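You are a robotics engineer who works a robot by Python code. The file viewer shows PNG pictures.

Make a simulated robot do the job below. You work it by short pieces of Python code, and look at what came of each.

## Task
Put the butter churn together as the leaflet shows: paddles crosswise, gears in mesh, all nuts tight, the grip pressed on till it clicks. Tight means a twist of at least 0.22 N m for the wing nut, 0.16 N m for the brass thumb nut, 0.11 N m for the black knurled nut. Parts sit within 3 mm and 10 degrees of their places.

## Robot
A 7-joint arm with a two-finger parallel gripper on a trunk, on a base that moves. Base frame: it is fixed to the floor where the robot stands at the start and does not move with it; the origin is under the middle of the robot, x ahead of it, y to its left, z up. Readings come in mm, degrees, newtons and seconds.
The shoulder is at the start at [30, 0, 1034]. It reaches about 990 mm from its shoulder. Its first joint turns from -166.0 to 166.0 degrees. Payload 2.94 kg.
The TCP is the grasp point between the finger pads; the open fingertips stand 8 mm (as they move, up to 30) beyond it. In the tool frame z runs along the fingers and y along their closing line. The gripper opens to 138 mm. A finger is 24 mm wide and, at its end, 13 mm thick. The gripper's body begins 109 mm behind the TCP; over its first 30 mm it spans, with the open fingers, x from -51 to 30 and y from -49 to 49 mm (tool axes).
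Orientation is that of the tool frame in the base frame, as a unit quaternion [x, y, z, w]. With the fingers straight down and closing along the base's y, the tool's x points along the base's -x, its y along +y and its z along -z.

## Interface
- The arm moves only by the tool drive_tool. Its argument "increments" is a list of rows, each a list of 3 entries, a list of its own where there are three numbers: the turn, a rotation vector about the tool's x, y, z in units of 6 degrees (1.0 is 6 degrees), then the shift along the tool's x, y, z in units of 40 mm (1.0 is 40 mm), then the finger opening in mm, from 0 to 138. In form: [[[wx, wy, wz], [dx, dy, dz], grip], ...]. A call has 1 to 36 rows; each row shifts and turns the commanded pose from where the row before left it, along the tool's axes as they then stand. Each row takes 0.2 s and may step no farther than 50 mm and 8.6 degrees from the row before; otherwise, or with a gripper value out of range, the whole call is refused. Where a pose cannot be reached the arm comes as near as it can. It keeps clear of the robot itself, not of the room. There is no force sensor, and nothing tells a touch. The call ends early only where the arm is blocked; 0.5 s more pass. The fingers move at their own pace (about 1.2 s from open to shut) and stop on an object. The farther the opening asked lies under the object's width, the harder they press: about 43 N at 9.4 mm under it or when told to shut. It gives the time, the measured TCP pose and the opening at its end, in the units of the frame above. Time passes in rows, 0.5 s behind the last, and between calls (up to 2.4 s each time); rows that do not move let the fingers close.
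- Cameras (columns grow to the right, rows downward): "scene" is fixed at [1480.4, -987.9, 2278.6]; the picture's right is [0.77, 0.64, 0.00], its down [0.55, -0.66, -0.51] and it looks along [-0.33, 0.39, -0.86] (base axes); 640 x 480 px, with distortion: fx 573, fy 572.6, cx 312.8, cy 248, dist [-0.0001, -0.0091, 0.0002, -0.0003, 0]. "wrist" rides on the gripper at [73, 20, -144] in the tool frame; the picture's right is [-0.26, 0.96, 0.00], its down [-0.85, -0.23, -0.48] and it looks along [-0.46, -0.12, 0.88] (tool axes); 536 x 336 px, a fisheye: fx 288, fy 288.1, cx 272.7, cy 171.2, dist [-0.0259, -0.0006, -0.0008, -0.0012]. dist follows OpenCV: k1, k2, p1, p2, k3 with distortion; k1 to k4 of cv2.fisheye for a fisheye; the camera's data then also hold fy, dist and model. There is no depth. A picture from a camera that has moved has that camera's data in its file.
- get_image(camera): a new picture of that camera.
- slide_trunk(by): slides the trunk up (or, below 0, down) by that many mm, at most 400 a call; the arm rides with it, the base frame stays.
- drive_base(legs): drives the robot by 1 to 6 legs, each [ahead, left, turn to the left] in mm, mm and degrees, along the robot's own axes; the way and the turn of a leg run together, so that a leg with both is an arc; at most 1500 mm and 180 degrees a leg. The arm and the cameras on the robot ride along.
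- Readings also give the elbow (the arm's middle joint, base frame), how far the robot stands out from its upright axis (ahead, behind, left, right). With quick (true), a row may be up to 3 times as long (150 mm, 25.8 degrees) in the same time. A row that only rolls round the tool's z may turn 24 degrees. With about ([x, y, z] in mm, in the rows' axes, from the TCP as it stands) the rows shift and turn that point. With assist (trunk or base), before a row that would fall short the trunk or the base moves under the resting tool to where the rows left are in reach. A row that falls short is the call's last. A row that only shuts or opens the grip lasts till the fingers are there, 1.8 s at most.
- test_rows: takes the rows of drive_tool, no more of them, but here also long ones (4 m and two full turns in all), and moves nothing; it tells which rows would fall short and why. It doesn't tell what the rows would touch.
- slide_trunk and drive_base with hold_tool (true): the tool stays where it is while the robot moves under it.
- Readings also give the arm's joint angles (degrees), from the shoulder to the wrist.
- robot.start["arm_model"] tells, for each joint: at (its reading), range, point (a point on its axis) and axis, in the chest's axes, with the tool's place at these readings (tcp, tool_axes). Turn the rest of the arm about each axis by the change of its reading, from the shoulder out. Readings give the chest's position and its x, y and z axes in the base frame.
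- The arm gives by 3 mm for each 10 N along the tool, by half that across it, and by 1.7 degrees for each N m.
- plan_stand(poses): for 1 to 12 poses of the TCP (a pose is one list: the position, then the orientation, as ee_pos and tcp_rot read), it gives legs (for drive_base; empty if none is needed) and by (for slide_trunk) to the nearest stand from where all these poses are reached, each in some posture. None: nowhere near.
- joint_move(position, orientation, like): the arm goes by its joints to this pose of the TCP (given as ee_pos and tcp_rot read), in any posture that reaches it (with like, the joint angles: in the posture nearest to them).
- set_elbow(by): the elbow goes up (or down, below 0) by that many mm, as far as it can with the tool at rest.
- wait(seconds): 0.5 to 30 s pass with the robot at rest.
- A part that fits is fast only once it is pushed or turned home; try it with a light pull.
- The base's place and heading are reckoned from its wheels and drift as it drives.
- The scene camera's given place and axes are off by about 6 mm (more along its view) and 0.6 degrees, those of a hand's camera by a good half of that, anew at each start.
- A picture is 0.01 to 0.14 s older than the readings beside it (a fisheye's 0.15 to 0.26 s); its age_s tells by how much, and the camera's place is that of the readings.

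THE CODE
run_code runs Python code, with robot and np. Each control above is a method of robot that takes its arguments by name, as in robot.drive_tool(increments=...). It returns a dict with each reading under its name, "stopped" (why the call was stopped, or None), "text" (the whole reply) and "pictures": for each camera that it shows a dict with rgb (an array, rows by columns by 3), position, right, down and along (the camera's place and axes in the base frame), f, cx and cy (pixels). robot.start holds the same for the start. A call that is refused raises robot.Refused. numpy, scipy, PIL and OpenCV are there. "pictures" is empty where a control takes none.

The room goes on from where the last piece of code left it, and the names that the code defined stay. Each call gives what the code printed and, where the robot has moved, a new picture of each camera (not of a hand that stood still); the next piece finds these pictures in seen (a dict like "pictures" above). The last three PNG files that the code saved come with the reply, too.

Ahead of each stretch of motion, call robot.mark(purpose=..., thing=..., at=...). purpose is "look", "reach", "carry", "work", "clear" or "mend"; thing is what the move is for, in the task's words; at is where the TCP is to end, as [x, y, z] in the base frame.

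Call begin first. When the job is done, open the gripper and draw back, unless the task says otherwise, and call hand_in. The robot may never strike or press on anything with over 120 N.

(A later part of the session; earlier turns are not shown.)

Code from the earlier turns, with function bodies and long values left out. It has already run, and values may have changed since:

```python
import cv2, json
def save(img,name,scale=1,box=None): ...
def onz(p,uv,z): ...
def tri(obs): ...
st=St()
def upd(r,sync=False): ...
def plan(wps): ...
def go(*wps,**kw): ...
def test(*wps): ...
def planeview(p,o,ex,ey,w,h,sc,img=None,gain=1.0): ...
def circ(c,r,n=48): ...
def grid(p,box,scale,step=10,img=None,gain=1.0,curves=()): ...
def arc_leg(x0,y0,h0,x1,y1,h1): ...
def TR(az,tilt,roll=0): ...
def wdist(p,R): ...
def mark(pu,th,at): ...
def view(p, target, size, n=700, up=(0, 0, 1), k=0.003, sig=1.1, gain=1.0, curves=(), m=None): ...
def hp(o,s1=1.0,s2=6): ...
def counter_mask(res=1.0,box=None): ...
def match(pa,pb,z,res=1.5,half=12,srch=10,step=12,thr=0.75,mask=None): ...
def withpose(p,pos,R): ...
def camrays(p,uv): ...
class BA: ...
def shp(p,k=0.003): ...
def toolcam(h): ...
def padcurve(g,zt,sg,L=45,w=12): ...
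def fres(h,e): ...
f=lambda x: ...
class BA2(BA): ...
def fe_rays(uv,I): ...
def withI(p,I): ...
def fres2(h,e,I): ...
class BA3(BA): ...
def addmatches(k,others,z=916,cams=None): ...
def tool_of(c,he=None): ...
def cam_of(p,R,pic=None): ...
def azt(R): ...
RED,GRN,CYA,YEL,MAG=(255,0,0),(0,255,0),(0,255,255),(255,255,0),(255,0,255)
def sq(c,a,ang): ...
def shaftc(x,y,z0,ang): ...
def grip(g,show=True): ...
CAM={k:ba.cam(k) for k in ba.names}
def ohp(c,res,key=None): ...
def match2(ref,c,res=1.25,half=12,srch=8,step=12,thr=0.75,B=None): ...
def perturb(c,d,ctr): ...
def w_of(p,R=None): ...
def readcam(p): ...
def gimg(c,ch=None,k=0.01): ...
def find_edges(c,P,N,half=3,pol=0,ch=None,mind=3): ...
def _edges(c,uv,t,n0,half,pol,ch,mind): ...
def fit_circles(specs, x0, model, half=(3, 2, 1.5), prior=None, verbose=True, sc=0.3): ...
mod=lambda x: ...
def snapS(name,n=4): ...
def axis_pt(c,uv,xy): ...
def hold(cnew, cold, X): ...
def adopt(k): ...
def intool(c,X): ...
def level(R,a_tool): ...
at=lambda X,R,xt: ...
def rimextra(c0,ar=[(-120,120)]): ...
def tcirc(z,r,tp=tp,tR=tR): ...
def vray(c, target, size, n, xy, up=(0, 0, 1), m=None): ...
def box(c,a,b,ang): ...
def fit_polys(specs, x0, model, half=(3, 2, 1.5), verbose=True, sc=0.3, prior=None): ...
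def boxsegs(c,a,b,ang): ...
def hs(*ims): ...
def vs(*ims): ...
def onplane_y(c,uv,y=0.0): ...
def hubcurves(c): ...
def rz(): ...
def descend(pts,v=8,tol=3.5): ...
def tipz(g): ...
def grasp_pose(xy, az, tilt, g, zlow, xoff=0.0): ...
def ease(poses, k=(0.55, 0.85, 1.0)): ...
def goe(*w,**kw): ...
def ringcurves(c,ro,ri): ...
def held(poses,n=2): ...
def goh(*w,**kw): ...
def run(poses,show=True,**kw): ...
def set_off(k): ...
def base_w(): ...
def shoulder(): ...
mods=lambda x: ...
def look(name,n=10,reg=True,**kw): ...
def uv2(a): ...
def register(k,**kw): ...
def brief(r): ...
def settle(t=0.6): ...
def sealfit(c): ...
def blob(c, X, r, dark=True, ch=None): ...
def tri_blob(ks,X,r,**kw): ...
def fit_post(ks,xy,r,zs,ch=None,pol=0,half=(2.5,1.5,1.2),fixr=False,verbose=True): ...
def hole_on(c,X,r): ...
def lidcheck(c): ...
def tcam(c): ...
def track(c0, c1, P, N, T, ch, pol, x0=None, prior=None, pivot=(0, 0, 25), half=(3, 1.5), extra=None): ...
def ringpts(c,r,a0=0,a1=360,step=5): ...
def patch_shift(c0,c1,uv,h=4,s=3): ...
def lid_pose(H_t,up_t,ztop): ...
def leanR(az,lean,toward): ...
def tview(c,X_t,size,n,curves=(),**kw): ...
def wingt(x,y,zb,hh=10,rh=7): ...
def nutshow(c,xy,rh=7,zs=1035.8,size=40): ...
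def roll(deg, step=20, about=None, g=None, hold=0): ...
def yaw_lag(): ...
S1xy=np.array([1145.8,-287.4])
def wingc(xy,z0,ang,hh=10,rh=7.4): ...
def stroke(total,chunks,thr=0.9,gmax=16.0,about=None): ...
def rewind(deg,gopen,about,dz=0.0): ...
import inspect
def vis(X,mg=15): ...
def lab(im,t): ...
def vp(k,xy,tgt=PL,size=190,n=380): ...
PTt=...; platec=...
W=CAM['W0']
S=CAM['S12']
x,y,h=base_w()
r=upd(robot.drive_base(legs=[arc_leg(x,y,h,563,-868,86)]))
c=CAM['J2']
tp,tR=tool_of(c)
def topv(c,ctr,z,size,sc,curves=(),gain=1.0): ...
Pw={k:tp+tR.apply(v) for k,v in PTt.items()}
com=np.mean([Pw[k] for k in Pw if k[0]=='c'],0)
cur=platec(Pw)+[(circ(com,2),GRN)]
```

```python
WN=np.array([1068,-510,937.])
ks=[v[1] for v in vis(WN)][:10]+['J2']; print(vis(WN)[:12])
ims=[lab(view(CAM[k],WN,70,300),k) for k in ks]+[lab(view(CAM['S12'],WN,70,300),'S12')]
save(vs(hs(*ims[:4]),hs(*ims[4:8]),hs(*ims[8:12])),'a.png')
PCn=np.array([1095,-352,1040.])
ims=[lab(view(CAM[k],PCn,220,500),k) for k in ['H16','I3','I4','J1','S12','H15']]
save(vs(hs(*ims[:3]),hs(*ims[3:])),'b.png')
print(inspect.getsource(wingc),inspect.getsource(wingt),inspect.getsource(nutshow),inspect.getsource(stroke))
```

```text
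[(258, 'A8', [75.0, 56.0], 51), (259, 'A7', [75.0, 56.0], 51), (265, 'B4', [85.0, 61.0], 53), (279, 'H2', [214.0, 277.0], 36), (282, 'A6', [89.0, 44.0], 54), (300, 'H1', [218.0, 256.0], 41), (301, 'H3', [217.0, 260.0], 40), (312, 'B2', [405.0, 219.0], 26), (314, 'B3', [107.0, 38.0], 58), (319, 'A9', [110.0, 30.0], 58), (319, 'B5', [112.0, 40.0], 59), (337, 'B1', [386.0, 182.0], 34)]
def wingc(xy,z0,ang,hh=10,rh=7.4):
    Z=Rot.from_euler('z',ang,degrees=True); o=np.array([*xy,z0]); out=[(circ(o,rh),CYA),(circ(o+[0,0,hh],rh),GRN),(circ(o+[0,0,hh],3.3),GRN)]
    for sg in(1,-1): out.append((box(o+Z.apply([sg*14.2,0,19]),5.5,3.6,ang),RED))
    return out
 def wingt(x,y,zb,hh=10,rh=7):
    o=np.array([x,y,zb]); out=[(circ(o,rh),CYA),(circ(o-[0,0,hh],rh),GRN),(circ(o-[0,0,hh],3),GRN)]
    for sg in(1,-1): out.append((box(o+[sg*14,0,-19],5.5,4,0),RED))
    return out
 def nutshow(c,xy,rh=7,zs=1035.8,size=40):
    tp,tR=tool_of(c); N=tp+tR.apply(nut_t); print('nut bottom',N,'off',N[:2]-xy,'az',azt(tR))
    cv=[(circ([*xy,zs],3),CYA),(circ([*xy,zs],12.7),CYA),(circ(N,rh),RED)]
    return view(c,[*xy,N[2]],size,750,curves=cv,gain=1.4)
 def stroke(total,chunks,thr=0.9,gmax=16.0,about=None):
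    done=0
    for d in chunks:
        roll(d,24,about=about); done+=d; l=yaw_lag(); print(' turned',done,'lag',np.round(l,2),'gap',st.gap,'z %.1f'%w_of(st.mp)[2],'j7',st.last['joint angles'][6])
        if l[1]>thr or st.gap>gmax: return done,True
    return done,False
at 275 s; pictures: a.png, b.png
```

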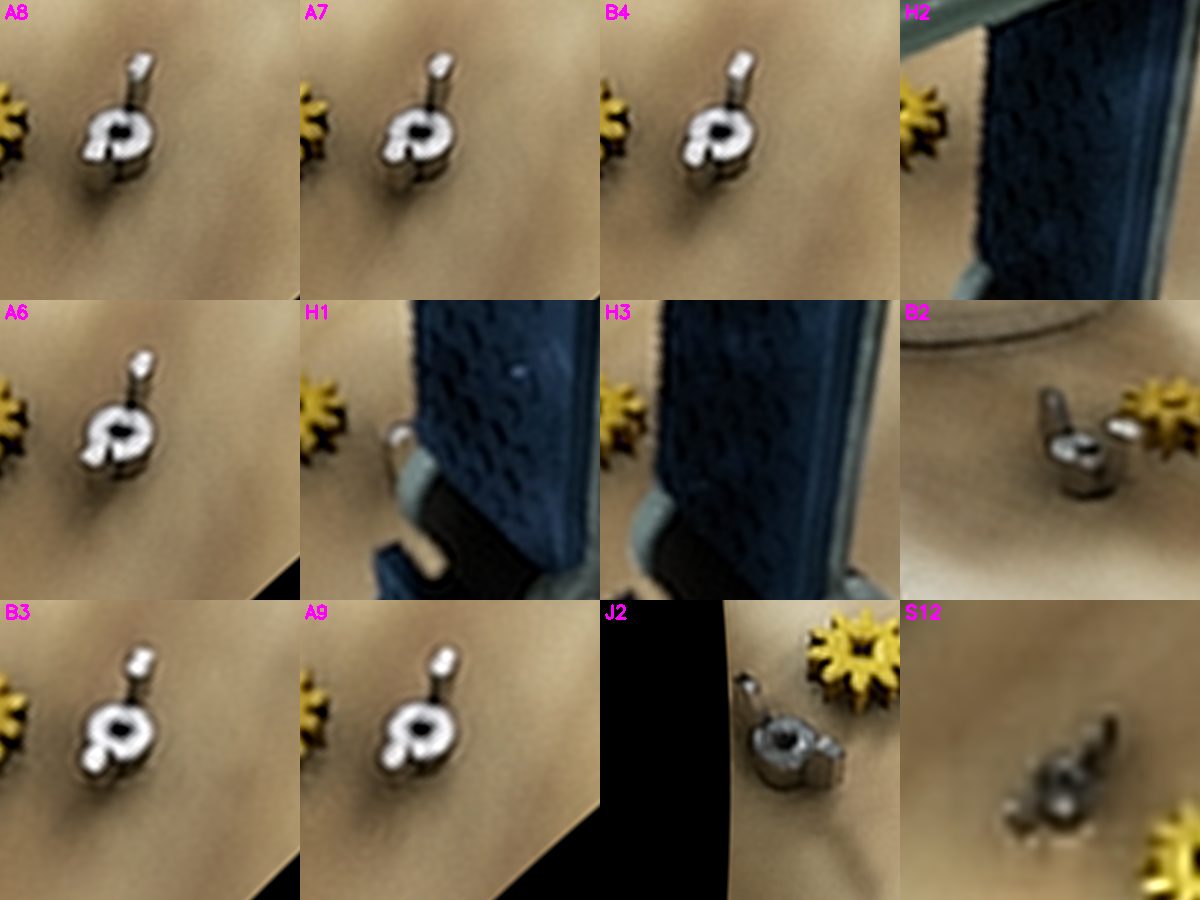

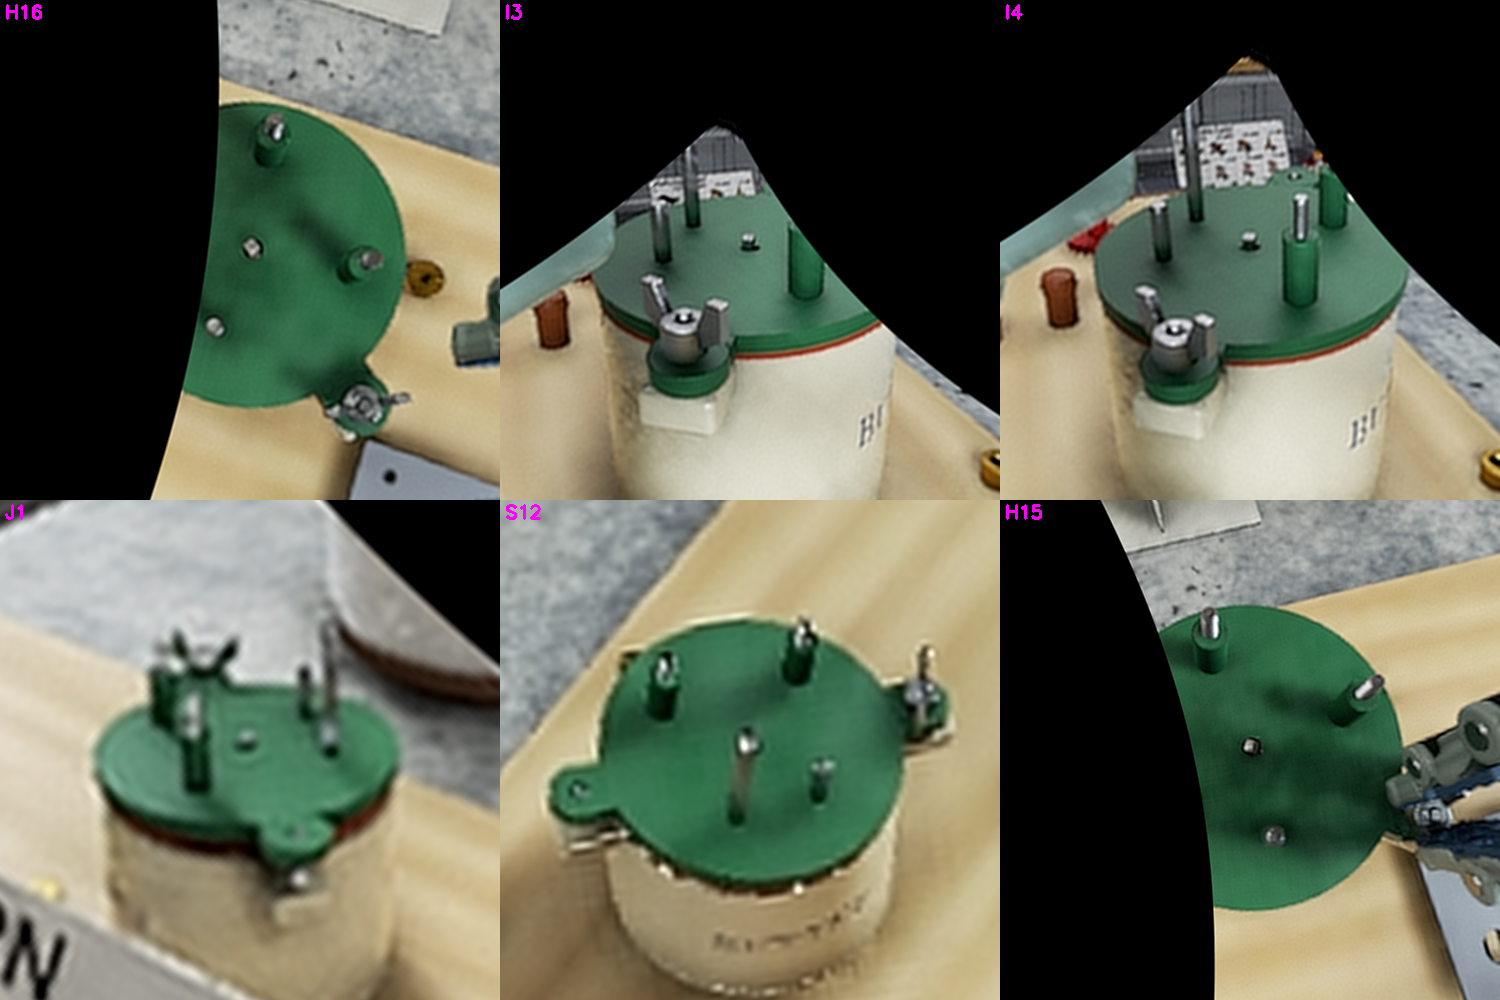

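```python
def vq(k,xy): return vp(k,xy,PCn,220,500)
obs={'ear2':[vq('I4',(1295-1000,176)),vq('J1',(294,833-500)),vq('S12',(580-500,791-500))],
'shaft':[vq('H16',(252,247)),vq('I3',(750-500,238)),vq('I4',(1249-1000,235)),vq('J1',(246,738-500))],
'pilA_top':[vq('H16',(372,259)),vq('I4',(1302-1000,199)),vq('S12',(803-500,627-500))],
'pilB_top':[vq('H16',(275,124)),vq('J1',(192,697-500)),vq('S12',(665-500,657-500))],
'short_top':[vq('H16',(215,326)),vq('I3',(660-500,203)),vq('I4',(1159-1000,205)),vq('S12',(822-500,768-500))],
'tall_base':[vq('I3',(694-500,223)),vq('I4',(1196-1000,218)),vq('J1',(329,749-500)),vq('S12',(737-500,817-500))],
'tall_top':[vq('J1',(330,618-500)),vq('S12',(746-500,738-500))],
'nut1':[vq('H16',(363,404)),vq('I3',(684-500,317)),vq('I4',(1175-1000,328)),vq('S12',(921-500,692-500))]}
for k,o in obs.items():
    X,e=tri(o); print(k,np.round(X,1),np.round(np.linalg.norm(e,axis=1),2))
ims=[lab(view(CAM[k],t,sz,500),k) for k,t,sz in [('I3',[1145,-290,1035],70),('I4',[1145,-290,1035],70),('I2',[1130,-300,1030],130),('J1',[1043,-412,1035],90),('S12',[1043,-412,1035],90),('I4',[1060,-390,1045],110)]]
save(vs(hs(*ims[:3]),hs(*ims[3:])),'a.png')
ims=[lab(view(CAM[k],[1142,-440,1040],90,380),k) for k in ['H3','H8','H11','G7']]
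save(hs(*ims),'b.png')
```

```text
ear2 [1045.1 -411.8 1048. ] [0.82 0.64 0.41]
shaft [1095.  -351.  1046.2] [0.1  0.58 1.3  0.32]
pilA_top [1093.7 -305.8 1079.3] [0.73 0.91 0.4 ]
pilB_top [1054.3 -353.7 1085.4] [1.26 0.51 0.45]
short_top [1133.4 -355.2 1064.9] [1.08 0.22 0.36 0.41]
tall_base [1109.3 -385.  1044.4] [0.32 0.1  0.4  0.32]
tall_top [1111.7 -381.5 1106.7] [0.1 0.1]
nut1 [1145.4 -289.9 1046.9] [1.06 0.32 0.45 0.32]
at 275 s; pictures: a.png, b.png
```

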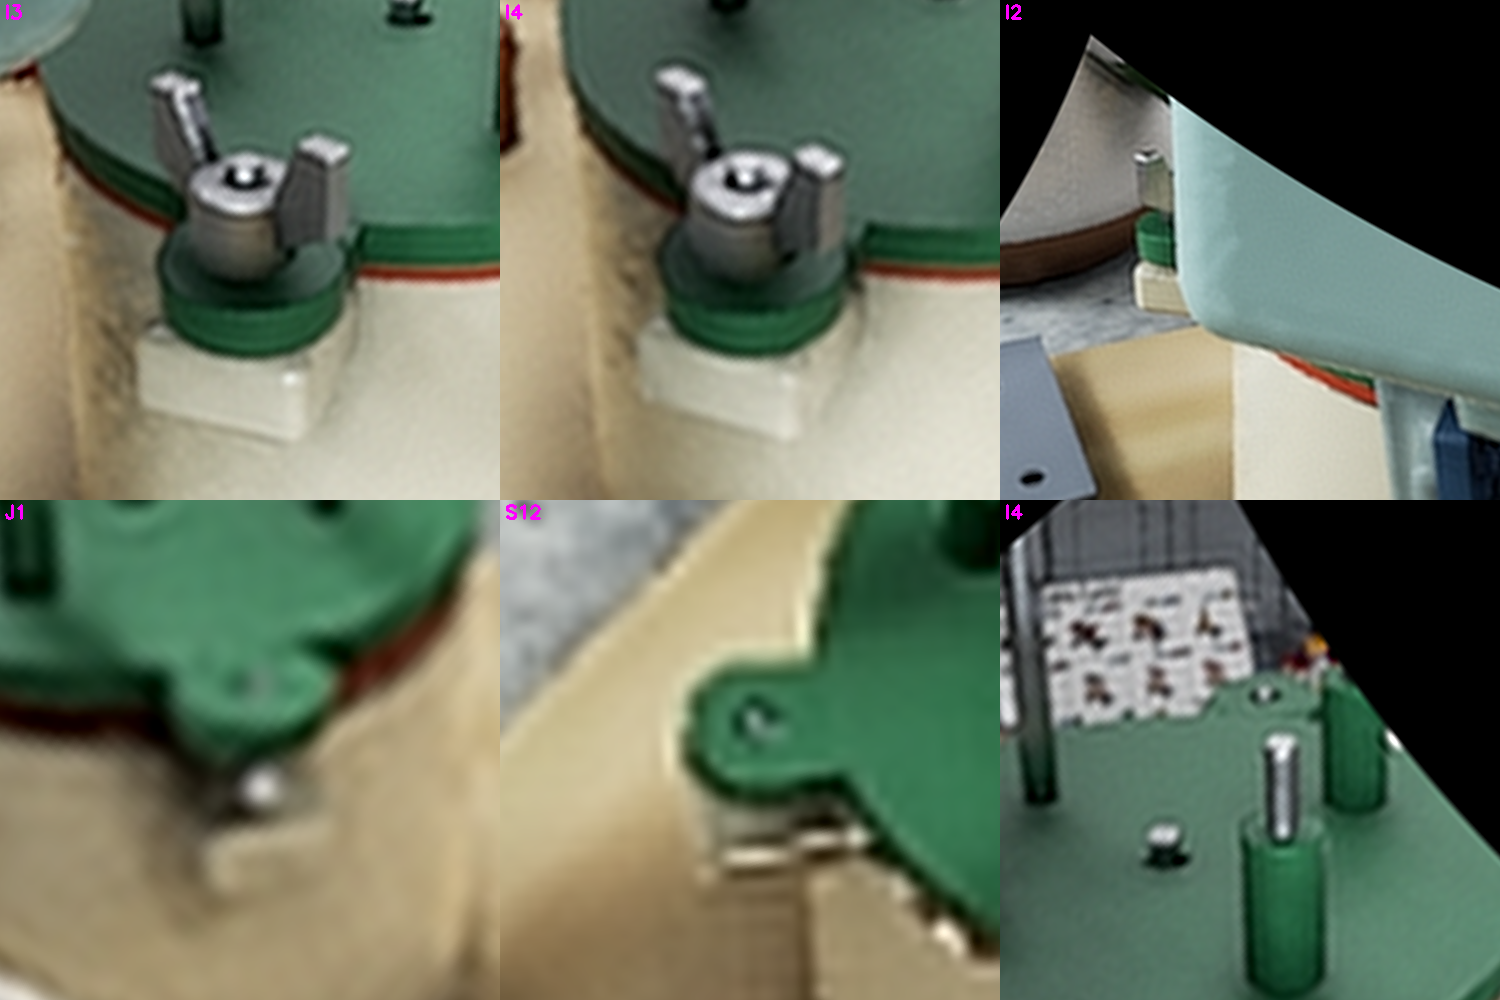

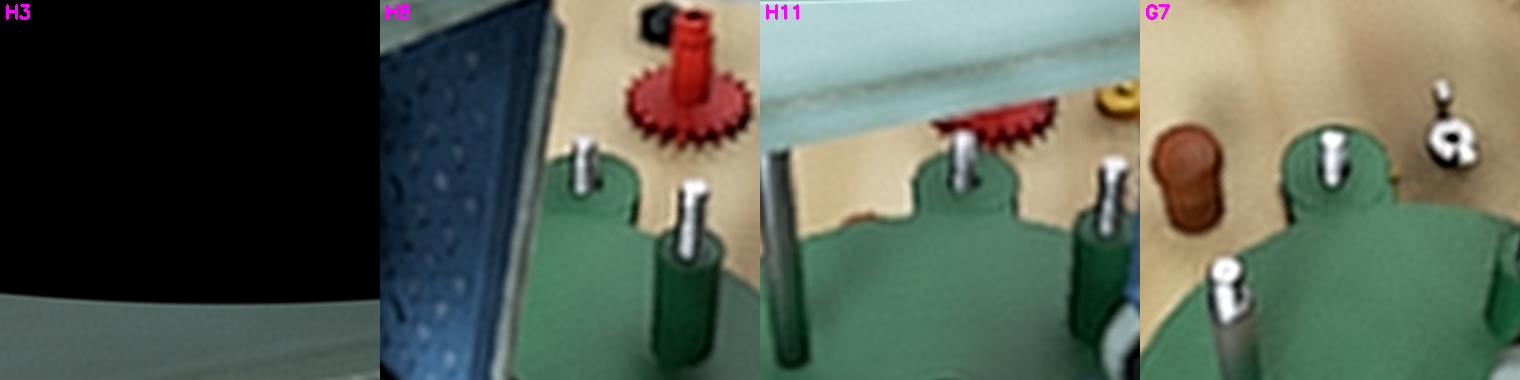

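```python
def vw(k,xy): return vp(k,xy,WN,70,300)
o={'hub':[vw('A8',(121,132)),vw('A6',(121,431-300)),vw('B3',(121,730-600)),vw('J2',(785-600,740-600)),vw('B2',(1083-900,450-300))],
'w1':[vw('A8',(142,64)),vw('A6',(143,362-300)),vw('B3',(141,661-600)),vw('J2',(829-600,746-600)),vw('B2',(1123-900,428-300))],
'w2':[vw('A8',(96,150)),vw('A6',(94,456-300)),vw('B3',(95,760-600)),vw('J2',(745-600,683-600)),vw('B2',(1051-900,397-300))]}
Q={}
for k,v in o.items():
    X,e=tri(v); Q[k]=X; print(k,np.round(X,1),np.round(np.linalg.norm(e,axis=1),2))
d=Q['w2']-Q['w1']; print('wing az',np.degrees(np.arctan2(d[1],d[0])))
xy=(1145.5,-289.5)
cur=[(circ([*xy,1035.8],7.5),CYA),(circ([*xy,1045.8],7.5),GRN),(circ([*xy,1049],3),RED),(circ([*xy,1035.8],12.7),YEL),(circ([*xy,1027.8],12.7),YEL)]
ims=[lab(view(CAM[k],[*xy,1038],50,500,curves=cur,gain=1.3),k) for k in ['I3','I4','I2','H16']]
xy0=(1146.2,-287)
print(S1xy)
cur=[(circ([*S1xy,1035.8],7.5),CYA),(circ([*S1xy,1045.8],7.5),GRN),(circ([*S1xy,1049],3),RED),(circ([*S1xy,1035.8],12.7),YEL),(circ([*S1xy,1027.8],12.7),YEL)]
ims+=[lab(view(CAM[k],[*S1xy,1038],50,500,curves=cur,gain=1.3),k) for k in ['G7','H3']]
save(vs(hs(*ims[:3]),hs(*ims[3:])),'a.png')
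ims=[lab(view(CAM[k],[1142.6,-366.6,1040],150,380,gain=1.2),k) for k in ['H5','H7','H8','H9','H10','H11','H12','H13','H14','H15','H16','I4']]
save(vs(hs(*ims[:4]),hs(*ims[4:8]),hs(*ims[8:12])),'b.png')
for k in ['H5','H6','H7','H8','H9','H10','H11','H12','H13','H14','H15']: print(k,np.round(tool_of(CAM[k])[0],1),azt(tool_of(CAM[k])[1]),CAM[k]['gap'])
```

```text
hub [1076.2 -513.5  936. ] [0.32 0.2  0.1  0.28 0.72]
w1 [1075.6 -527.   946.4] [0.14 0.1  0.22 0.22 0.36]
w2 [1077.4 -499.5  944.3] [0.81 0.32 0.36 0.14 0.14]
wing az 86.14581934223338
[1145.8 -287.4]
H5 [1146.2 -285.7 1084.1] [80.11  0.15  0.25] 15.3
H6 [1145.6 -286.2 1075. ] [80.11  0.18  0.23] 15.3
H7 [1145.7 -285.9 1073.3] [80.11  0.2   0.19] 14.9
H8 [1147.6 -287.9 1072.8] [-40.2    0.06  -0.  ] 14.9
H9 [1145.  -286.  1072.4] [110.12  -0.3   -0.03] 14.9
H10 [1145.6 -286.9 1069.5] [110.12   0.17   0.14] 42.8
H11 [1146.2 -289.7 1070.8] [-70.18  -0.33   0.14] 42.8
H12 [1145.  -286.9 1069.8] [109.86   0.42   0.25] 14.8
H13 [1145.1 -286.8 1068.9] [109.91   0.19  -0.09] 14.8
H14 [1145.4 -286.6 1068.8] [94.82  0.25 -0.2 ] 14.8
H15 [1144.8 -288.3 1069.1] [95.35  0.14 -0.  ] 14.4
at 275 s; pictures: a.png, b.png
```

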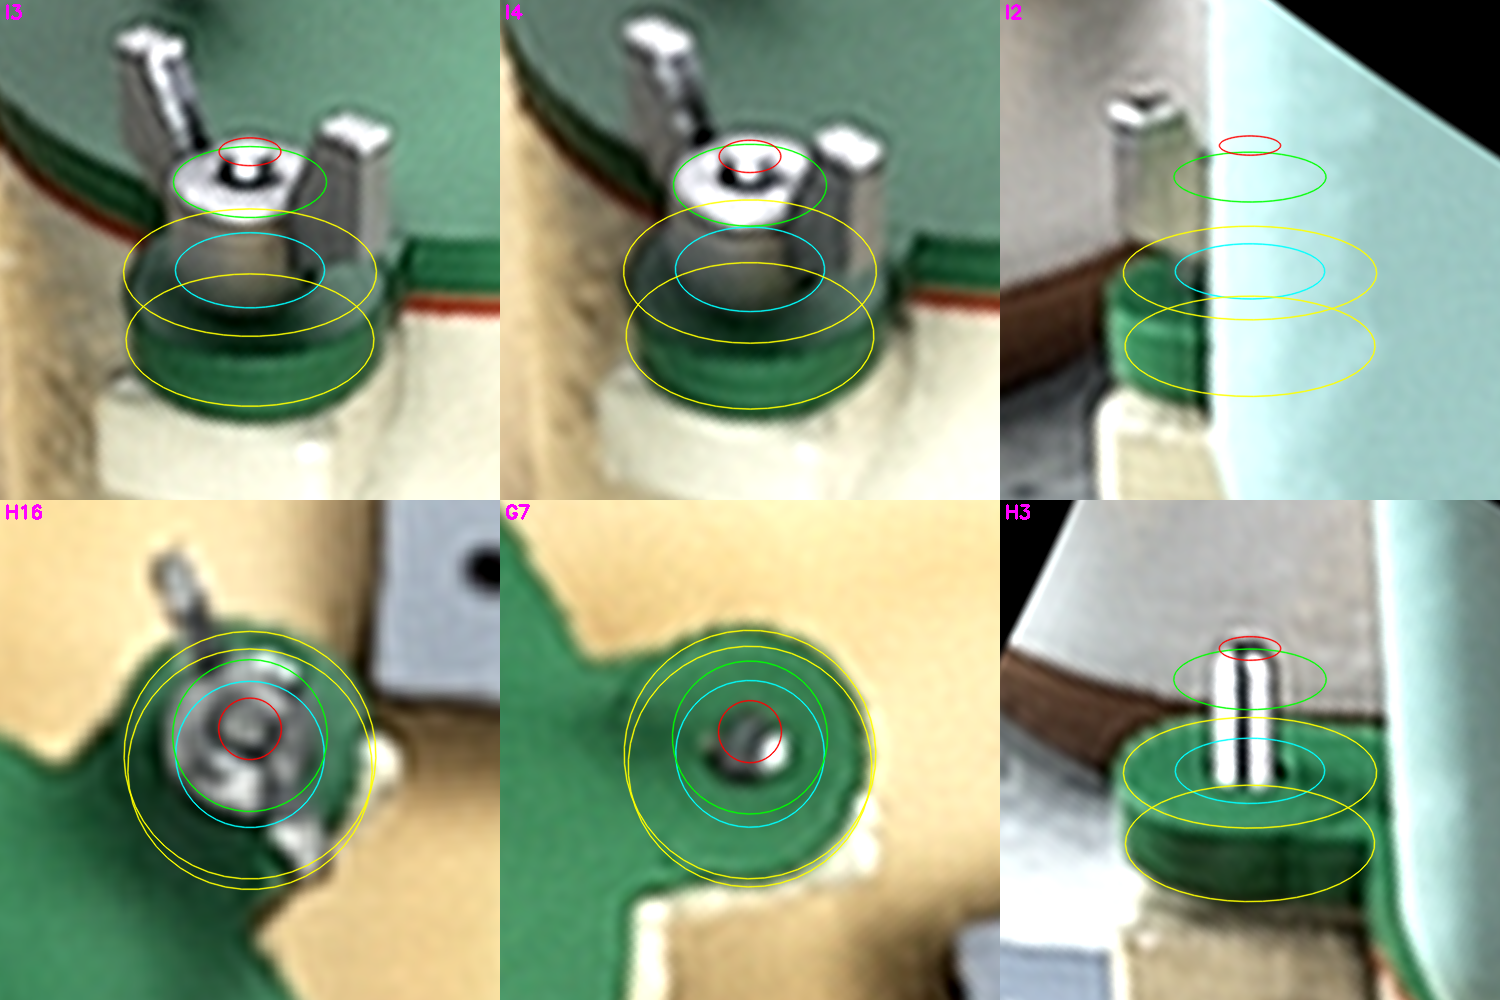

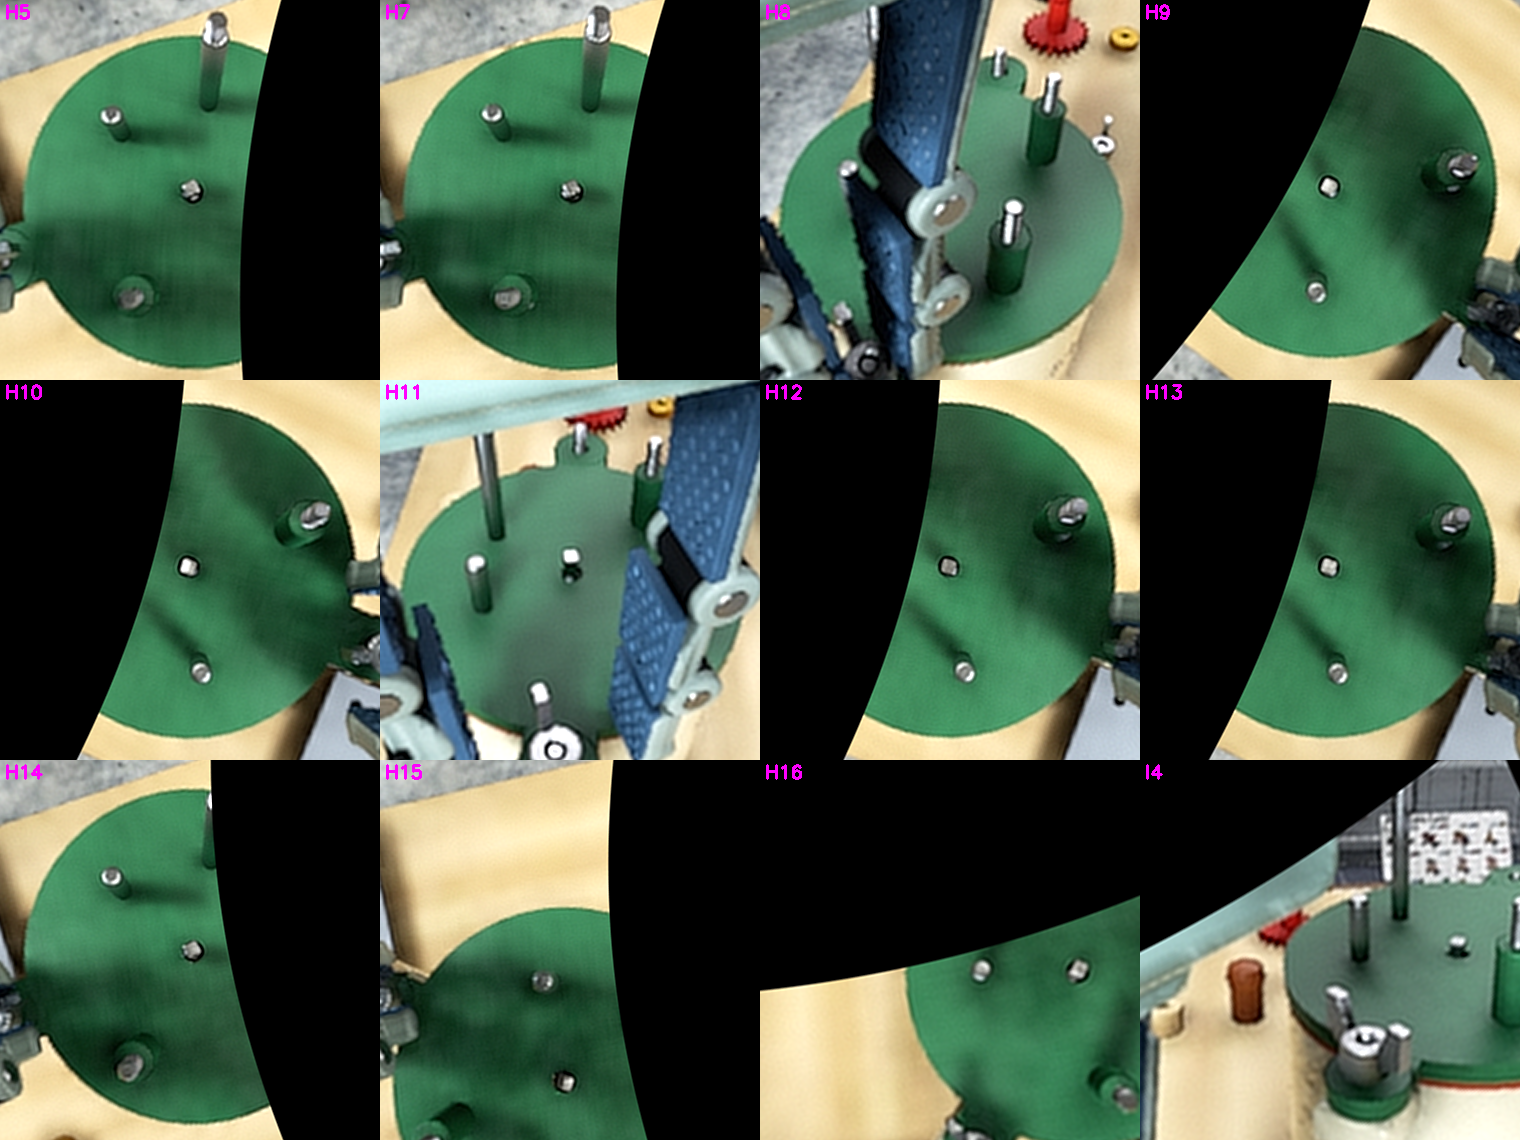

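```python
ctr=(1095,-512)
cur=[(circ(Q['hub'],7.5),GRN)]+[(circ([1095+dx,-512,0],0.5),RED) for dx in range(-40,41,10)]
save(vs(hs(*[lab(topv(CAM[k],ctr,935,100,6,cur),k) for k in ['J2','A8']]),hs(*[lab(topv(CAM[k],ctr,935,100,6,cur),k) for k in ['B3','A1']])),'a.png')
save(hs(*[lab(view(CAM[k],[1095,-512,935],90,750,m=450),k) for k in ['B2','B1']]),'b.png')
```

```text
at 275 s; pictures: a.png, b.png
```

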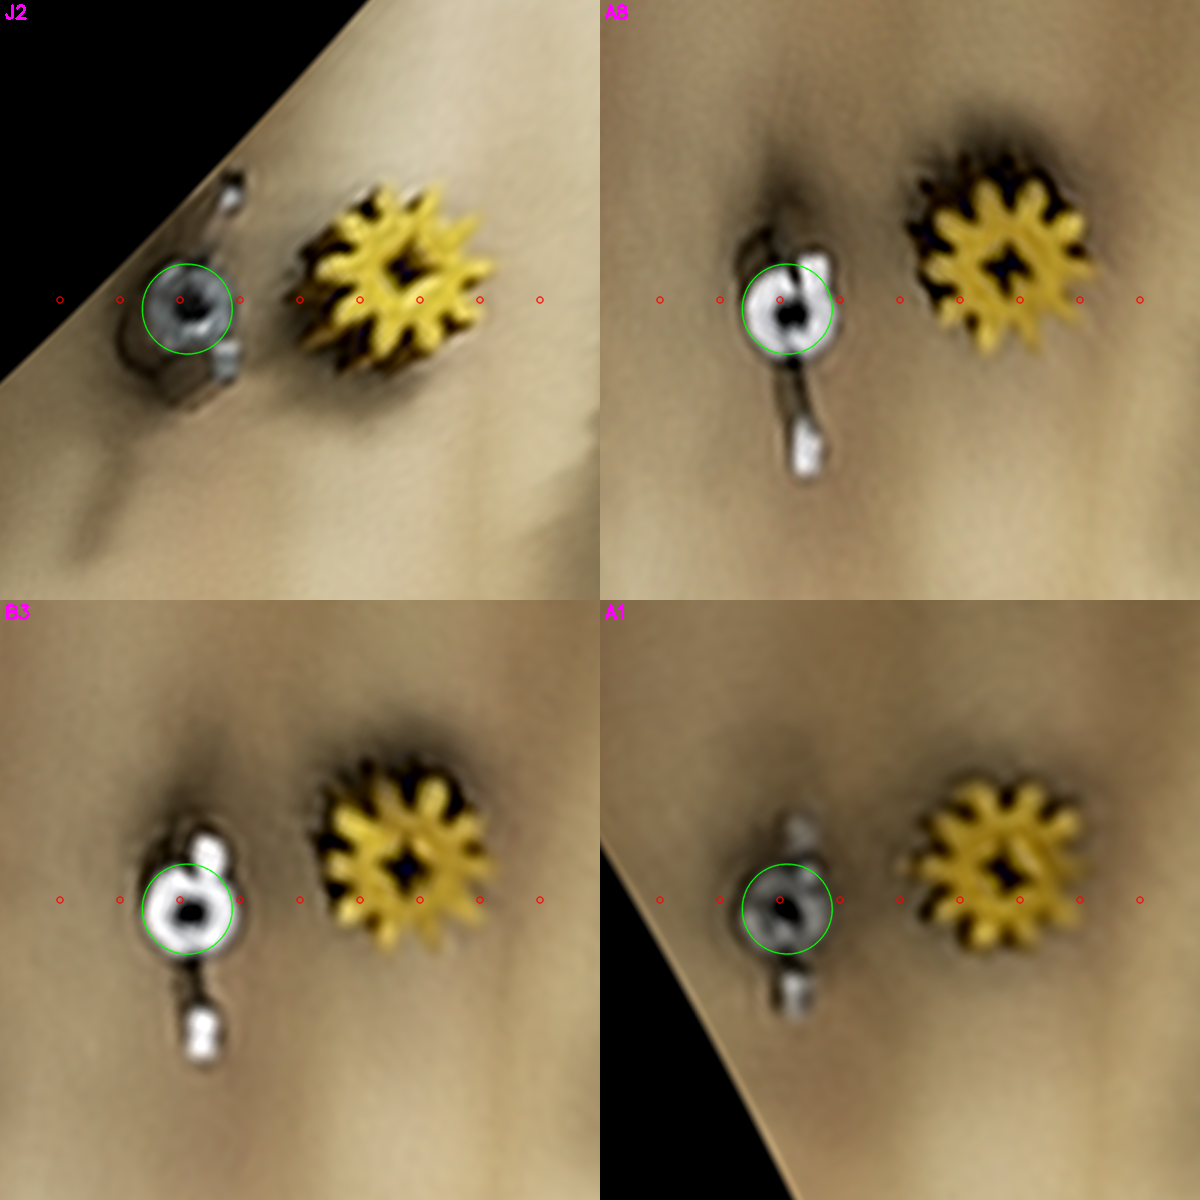

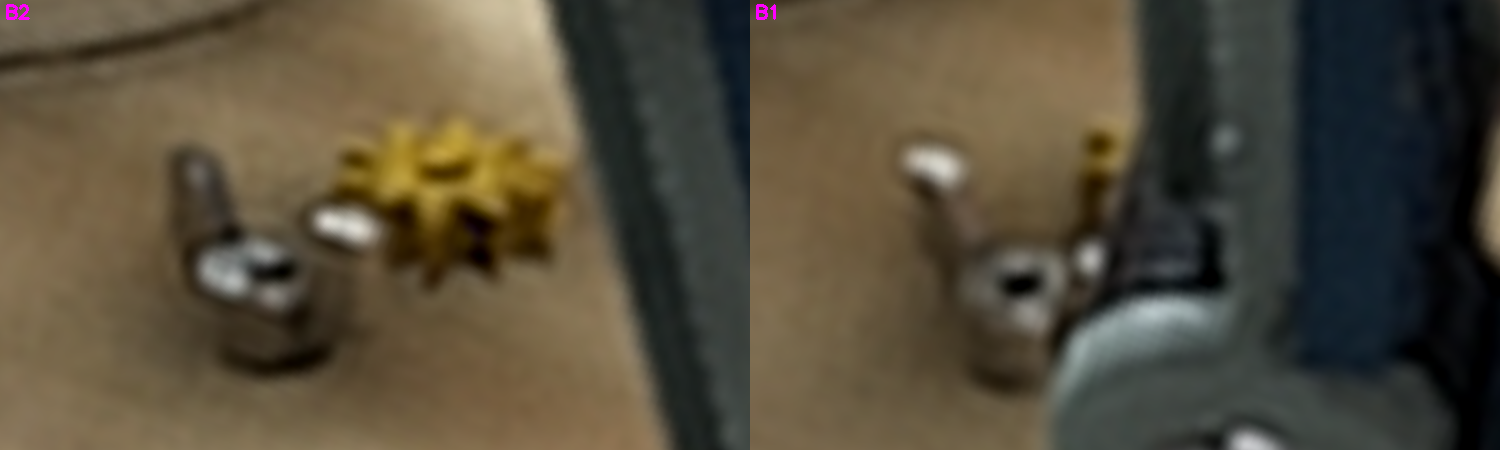

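```python
adopt('J2'); R4=TR(-45,0); PD=np.array([1002,-674,963.])
go(dict(p=PD+[0,0,5],R=R4,v=13),dict(p=PD+[0,0,1],v=4),show=False); l0=w_of(st.mp)-st.p; print(l0)
for dz in(-0.7,-2.2):
    go(dict(p=PD+[0,0,dz],v=4),show=False); l=w_of(st.mp)-st.p; print(dz,l)
    if l[2]-l0[2]>0.6: break
mark('clear','grey plate',PD+[0,0,30]); grip(26,False)
R5=TR(86,0); HUB=np.array([1076.3,-513.7]); 
H=np.r_[HUB+R5.apply([4.5,0,0])[:2]+[-0.7,0],990.]
w=[dict(p=PD+[0,0,26],v=26),dict(p=[1015,-640,1015],R=TR(-10,0),g=22),dict(p=H+[-3,-8,14],R=R5,g=21),dict(p=H,v=16)]
if test(*w):
    mark('reach','wing nut',[H[0],H[1],959]); go(*w); settle(0.6); look('K1'); c=CAM['K1']; print(tool_of(c)[0],azt(tool_of(c)[1]))
    save(view(c,[*HUB,935],80,700,curves=wingc(HUB,926.5,86)),'a.png')
    save(view(c,[1070,-390,1035],170,1000,m=700,gain=1.2),'b.png')
```

```text
[ 0.9  0.5 -0.5]
-0.7 [0.5 1.2 0.8]
every row is in reach
t 281.2 pos [1072.9 -517.5  990.4] err [-2.4  0.7  0.4] rot err [0.41 0.07 0.1 ] gap 21.4 J [41.2, 51.2, -20.6, 76.5, 19.8, 55.7, -66.2] stop None
K1 n 1078 med px 0.17 tool [1074.   -518.44  991.54] [86.    0.38  0.11] d [ 0.06  0.04 -0.27  0.45 -2.27  0.53] sd [0.02 0.01 0.01 0.1  0.07 0.08] vs cmd 
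   true - cmd [-1.28 -0.25  1.54] [0.39 0.08 0.  ]
[1074.   -518.44  991.54] [86.    0.38  0.11]
at 282 s; pictures: scene, wrist, a.png, b.png
```

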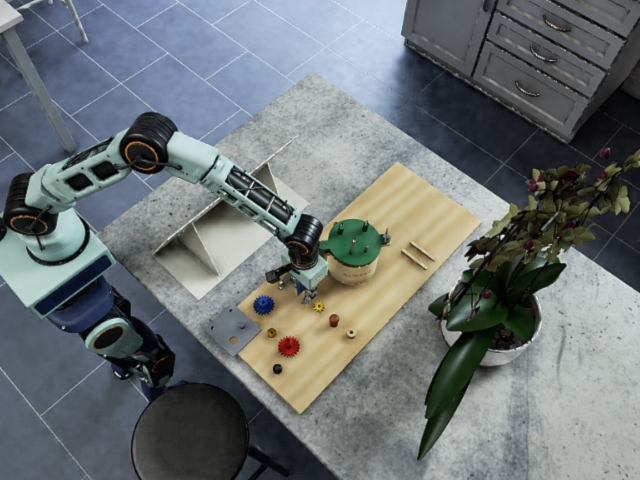

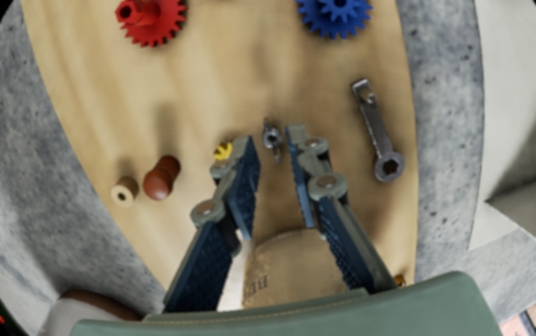

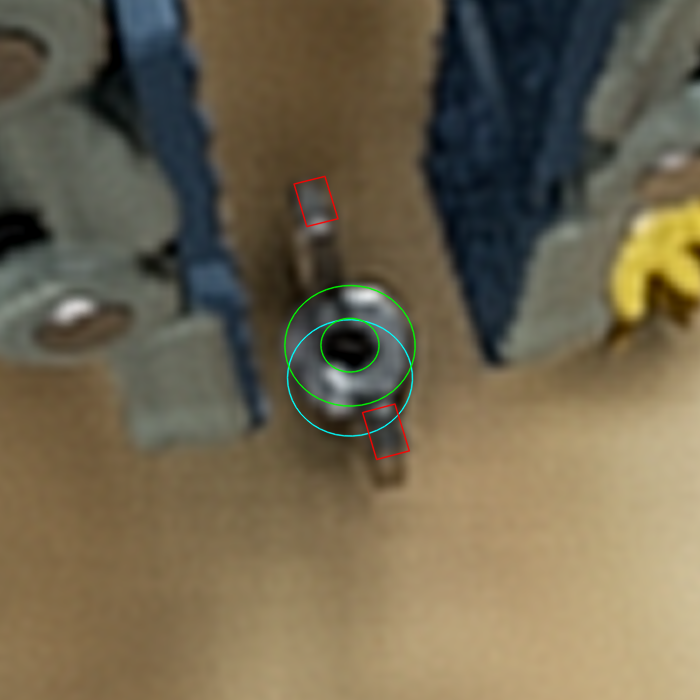

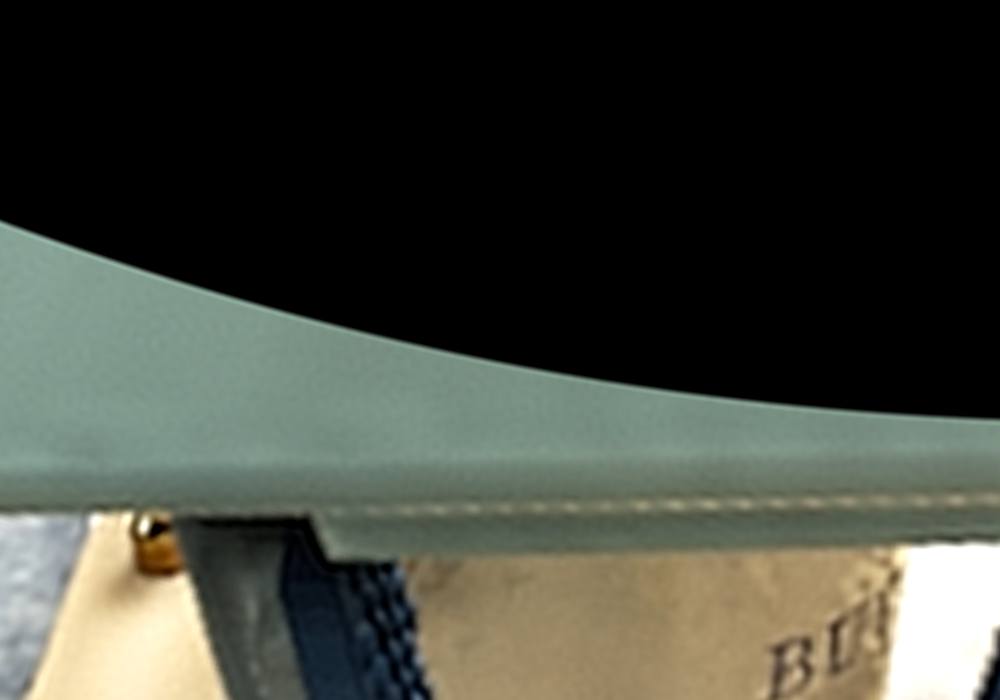

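```python
adopt('K1'); set_off('K1')
G=np.r_[H[:2],959.0]
go(dict(p=G+[0,0,9],R=R5,v=24),show=False); settle(0.5); look('K2'); adopt('K2')
ok=descend([G+[0,0,4],G],v=5,tol=1.5)
if ok:
    grip(0)
    ST2=np.array([1043.5,-412.5]); R6=TR(140,0)
    nut_t=np.array([-4.5,0,32.4]); H2=at([*ST2,1072],R6,nut_t)
    w=[dict(p=G+[0,0,22],v=22),dict(p=[1060,-490,1075],R=TR(110,0)),dict(p=H2+[3,-14,3],R=R6),dict(p=H2,v=14)]
    if 13<st.gap<17 and test(*w):
        mark('carry','wing nut',at([*ST2,1041],R6,nut_t)); go(*w); settle(0.6); look('K3'); c=CAM['K3']; print(tool_of(c)[0],azt(tool_of(c)[1]))
        save(tview(c,[-4.5,0,27],50,600,curves=wingt(-4.5,0,32.4,rh=7.4)),'a.png')
        save(view(c,[*ST2,1048],70,700,gain=1.3,curves=[(circ([*ST2,1049],3),RED)]),'b.png')
```

```text
OFF [array([3.93, 3.41, 0.  ]), -0.08462010086627708]
K2 n 825 med px 0.17 tool [1075.45 -519.15  966.75] [86.01 -0.32  0.12] d [ 0.05  0.03 -0.24  0.27  0.68  0.45] sd [0.02 0.01 0.01 0.12 0.07 0.09] vs cmd 
   true - cmd [ 0.16 -0.96 -1.25] [-0.31  0.14  0.02]
at [1075.3 -518.2  963. ] lag [0.32 0.4  0.1 ] gap 21.4
at [1075.3 -518.2  959. ] lag [ 0.22 -0.2   0.3 ] gap 21.4
t 284.8 pos [1075.5 -518.4  959.2] err [ 0.2 -0.2  0.2] rot err [ 0.07 -0.05  0.09] gap 14.9 J [41.5, 54.7, -19.9, 75.5, 20.0, 53.4, -65.9] stop None
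every row is in reach
t 287.2 pos [1047.9 -416.5 1105.2] err [ 0.9 -1.2  0.8] rot err [0.29 0.14 0.04] gap 14.9 J [40.3, 49.5, -8.8, 56.8, 7.2, 74.2, -102.1] stop None
K3 n 925 med px 0.21 tool [1047.83 -415.5  1106.95] [139.81   0.26  -0.06] d [ 0.    0.1  -0.25  0.48 -0.23  1.37] sd [0.02 0.02 0.02 0.19 0.11 0.13] vs cmd 
   true - cmd [ 0.88 -0.11  2.55] [ 0.21  0.17 -0.19]
[1047.83 -415.5  1106.95] [139.81   0.26  -0.06]
at 288 s; pictures: scene, wrist, a.png, b.png
```

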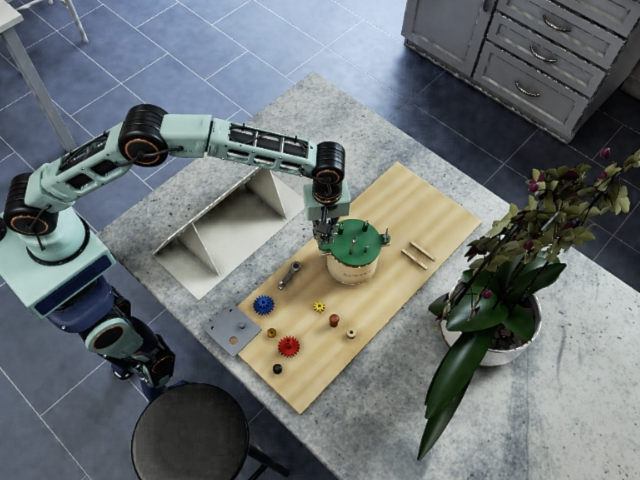

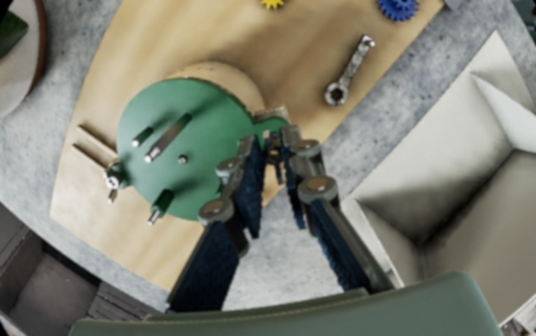

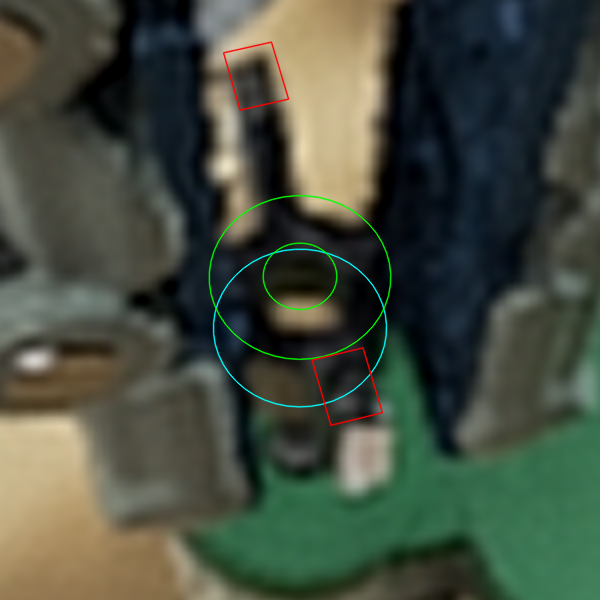

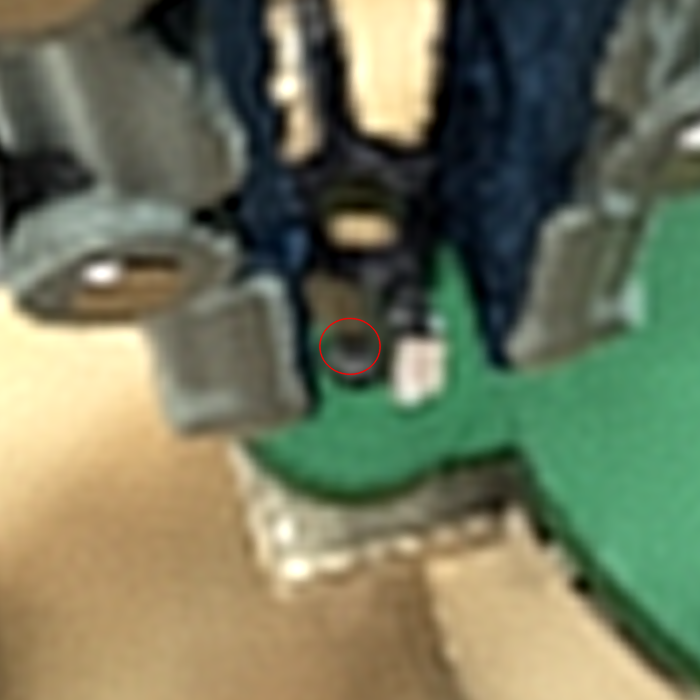

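```python
c=CAM['K3']
def gam(im,g=0.55): return (255*(im/255.)**g).astype(np.uint8)
a=gam(tview(c,[-4.5,0,27],50,600)); b=gam(tview(c,[-4.5,0,27],50,600,curves=wingt(-3.5,0,32.4,rh=7.4)+[(circ([-3.5,0,32.4],3.2),YEL)]))
c4=CAM['H4']; d=gam(tview(c4,[1.3,0,27],50,600)); e=gam(tview(c4,[1.3,0,27],50,600,curves=wingt(1.3,-0.2,32.2,rh=7.4)+[(circ([1.3,-.2,32.2],3.2),YEL)]))
save(vs(hs(a,b),hs(d,e)),'a.png')
print(intool(CAM['K2'],[*HUB,926.6]))
save(hs(gam(view(CAM['K2'],[*HUB,935],50,600,curves=wingc(HUB,926.5,86))),gam(view(CAM['K2'],[*HUB,935],50,600))),'b.png')
save(view(c,[1095,-352,1040],220,1000,gain=1.2),'c.png')
```

```text
[-5.72 -0.56 40.11]
at 288 s; pictures: a.png, b.png, c.png
```

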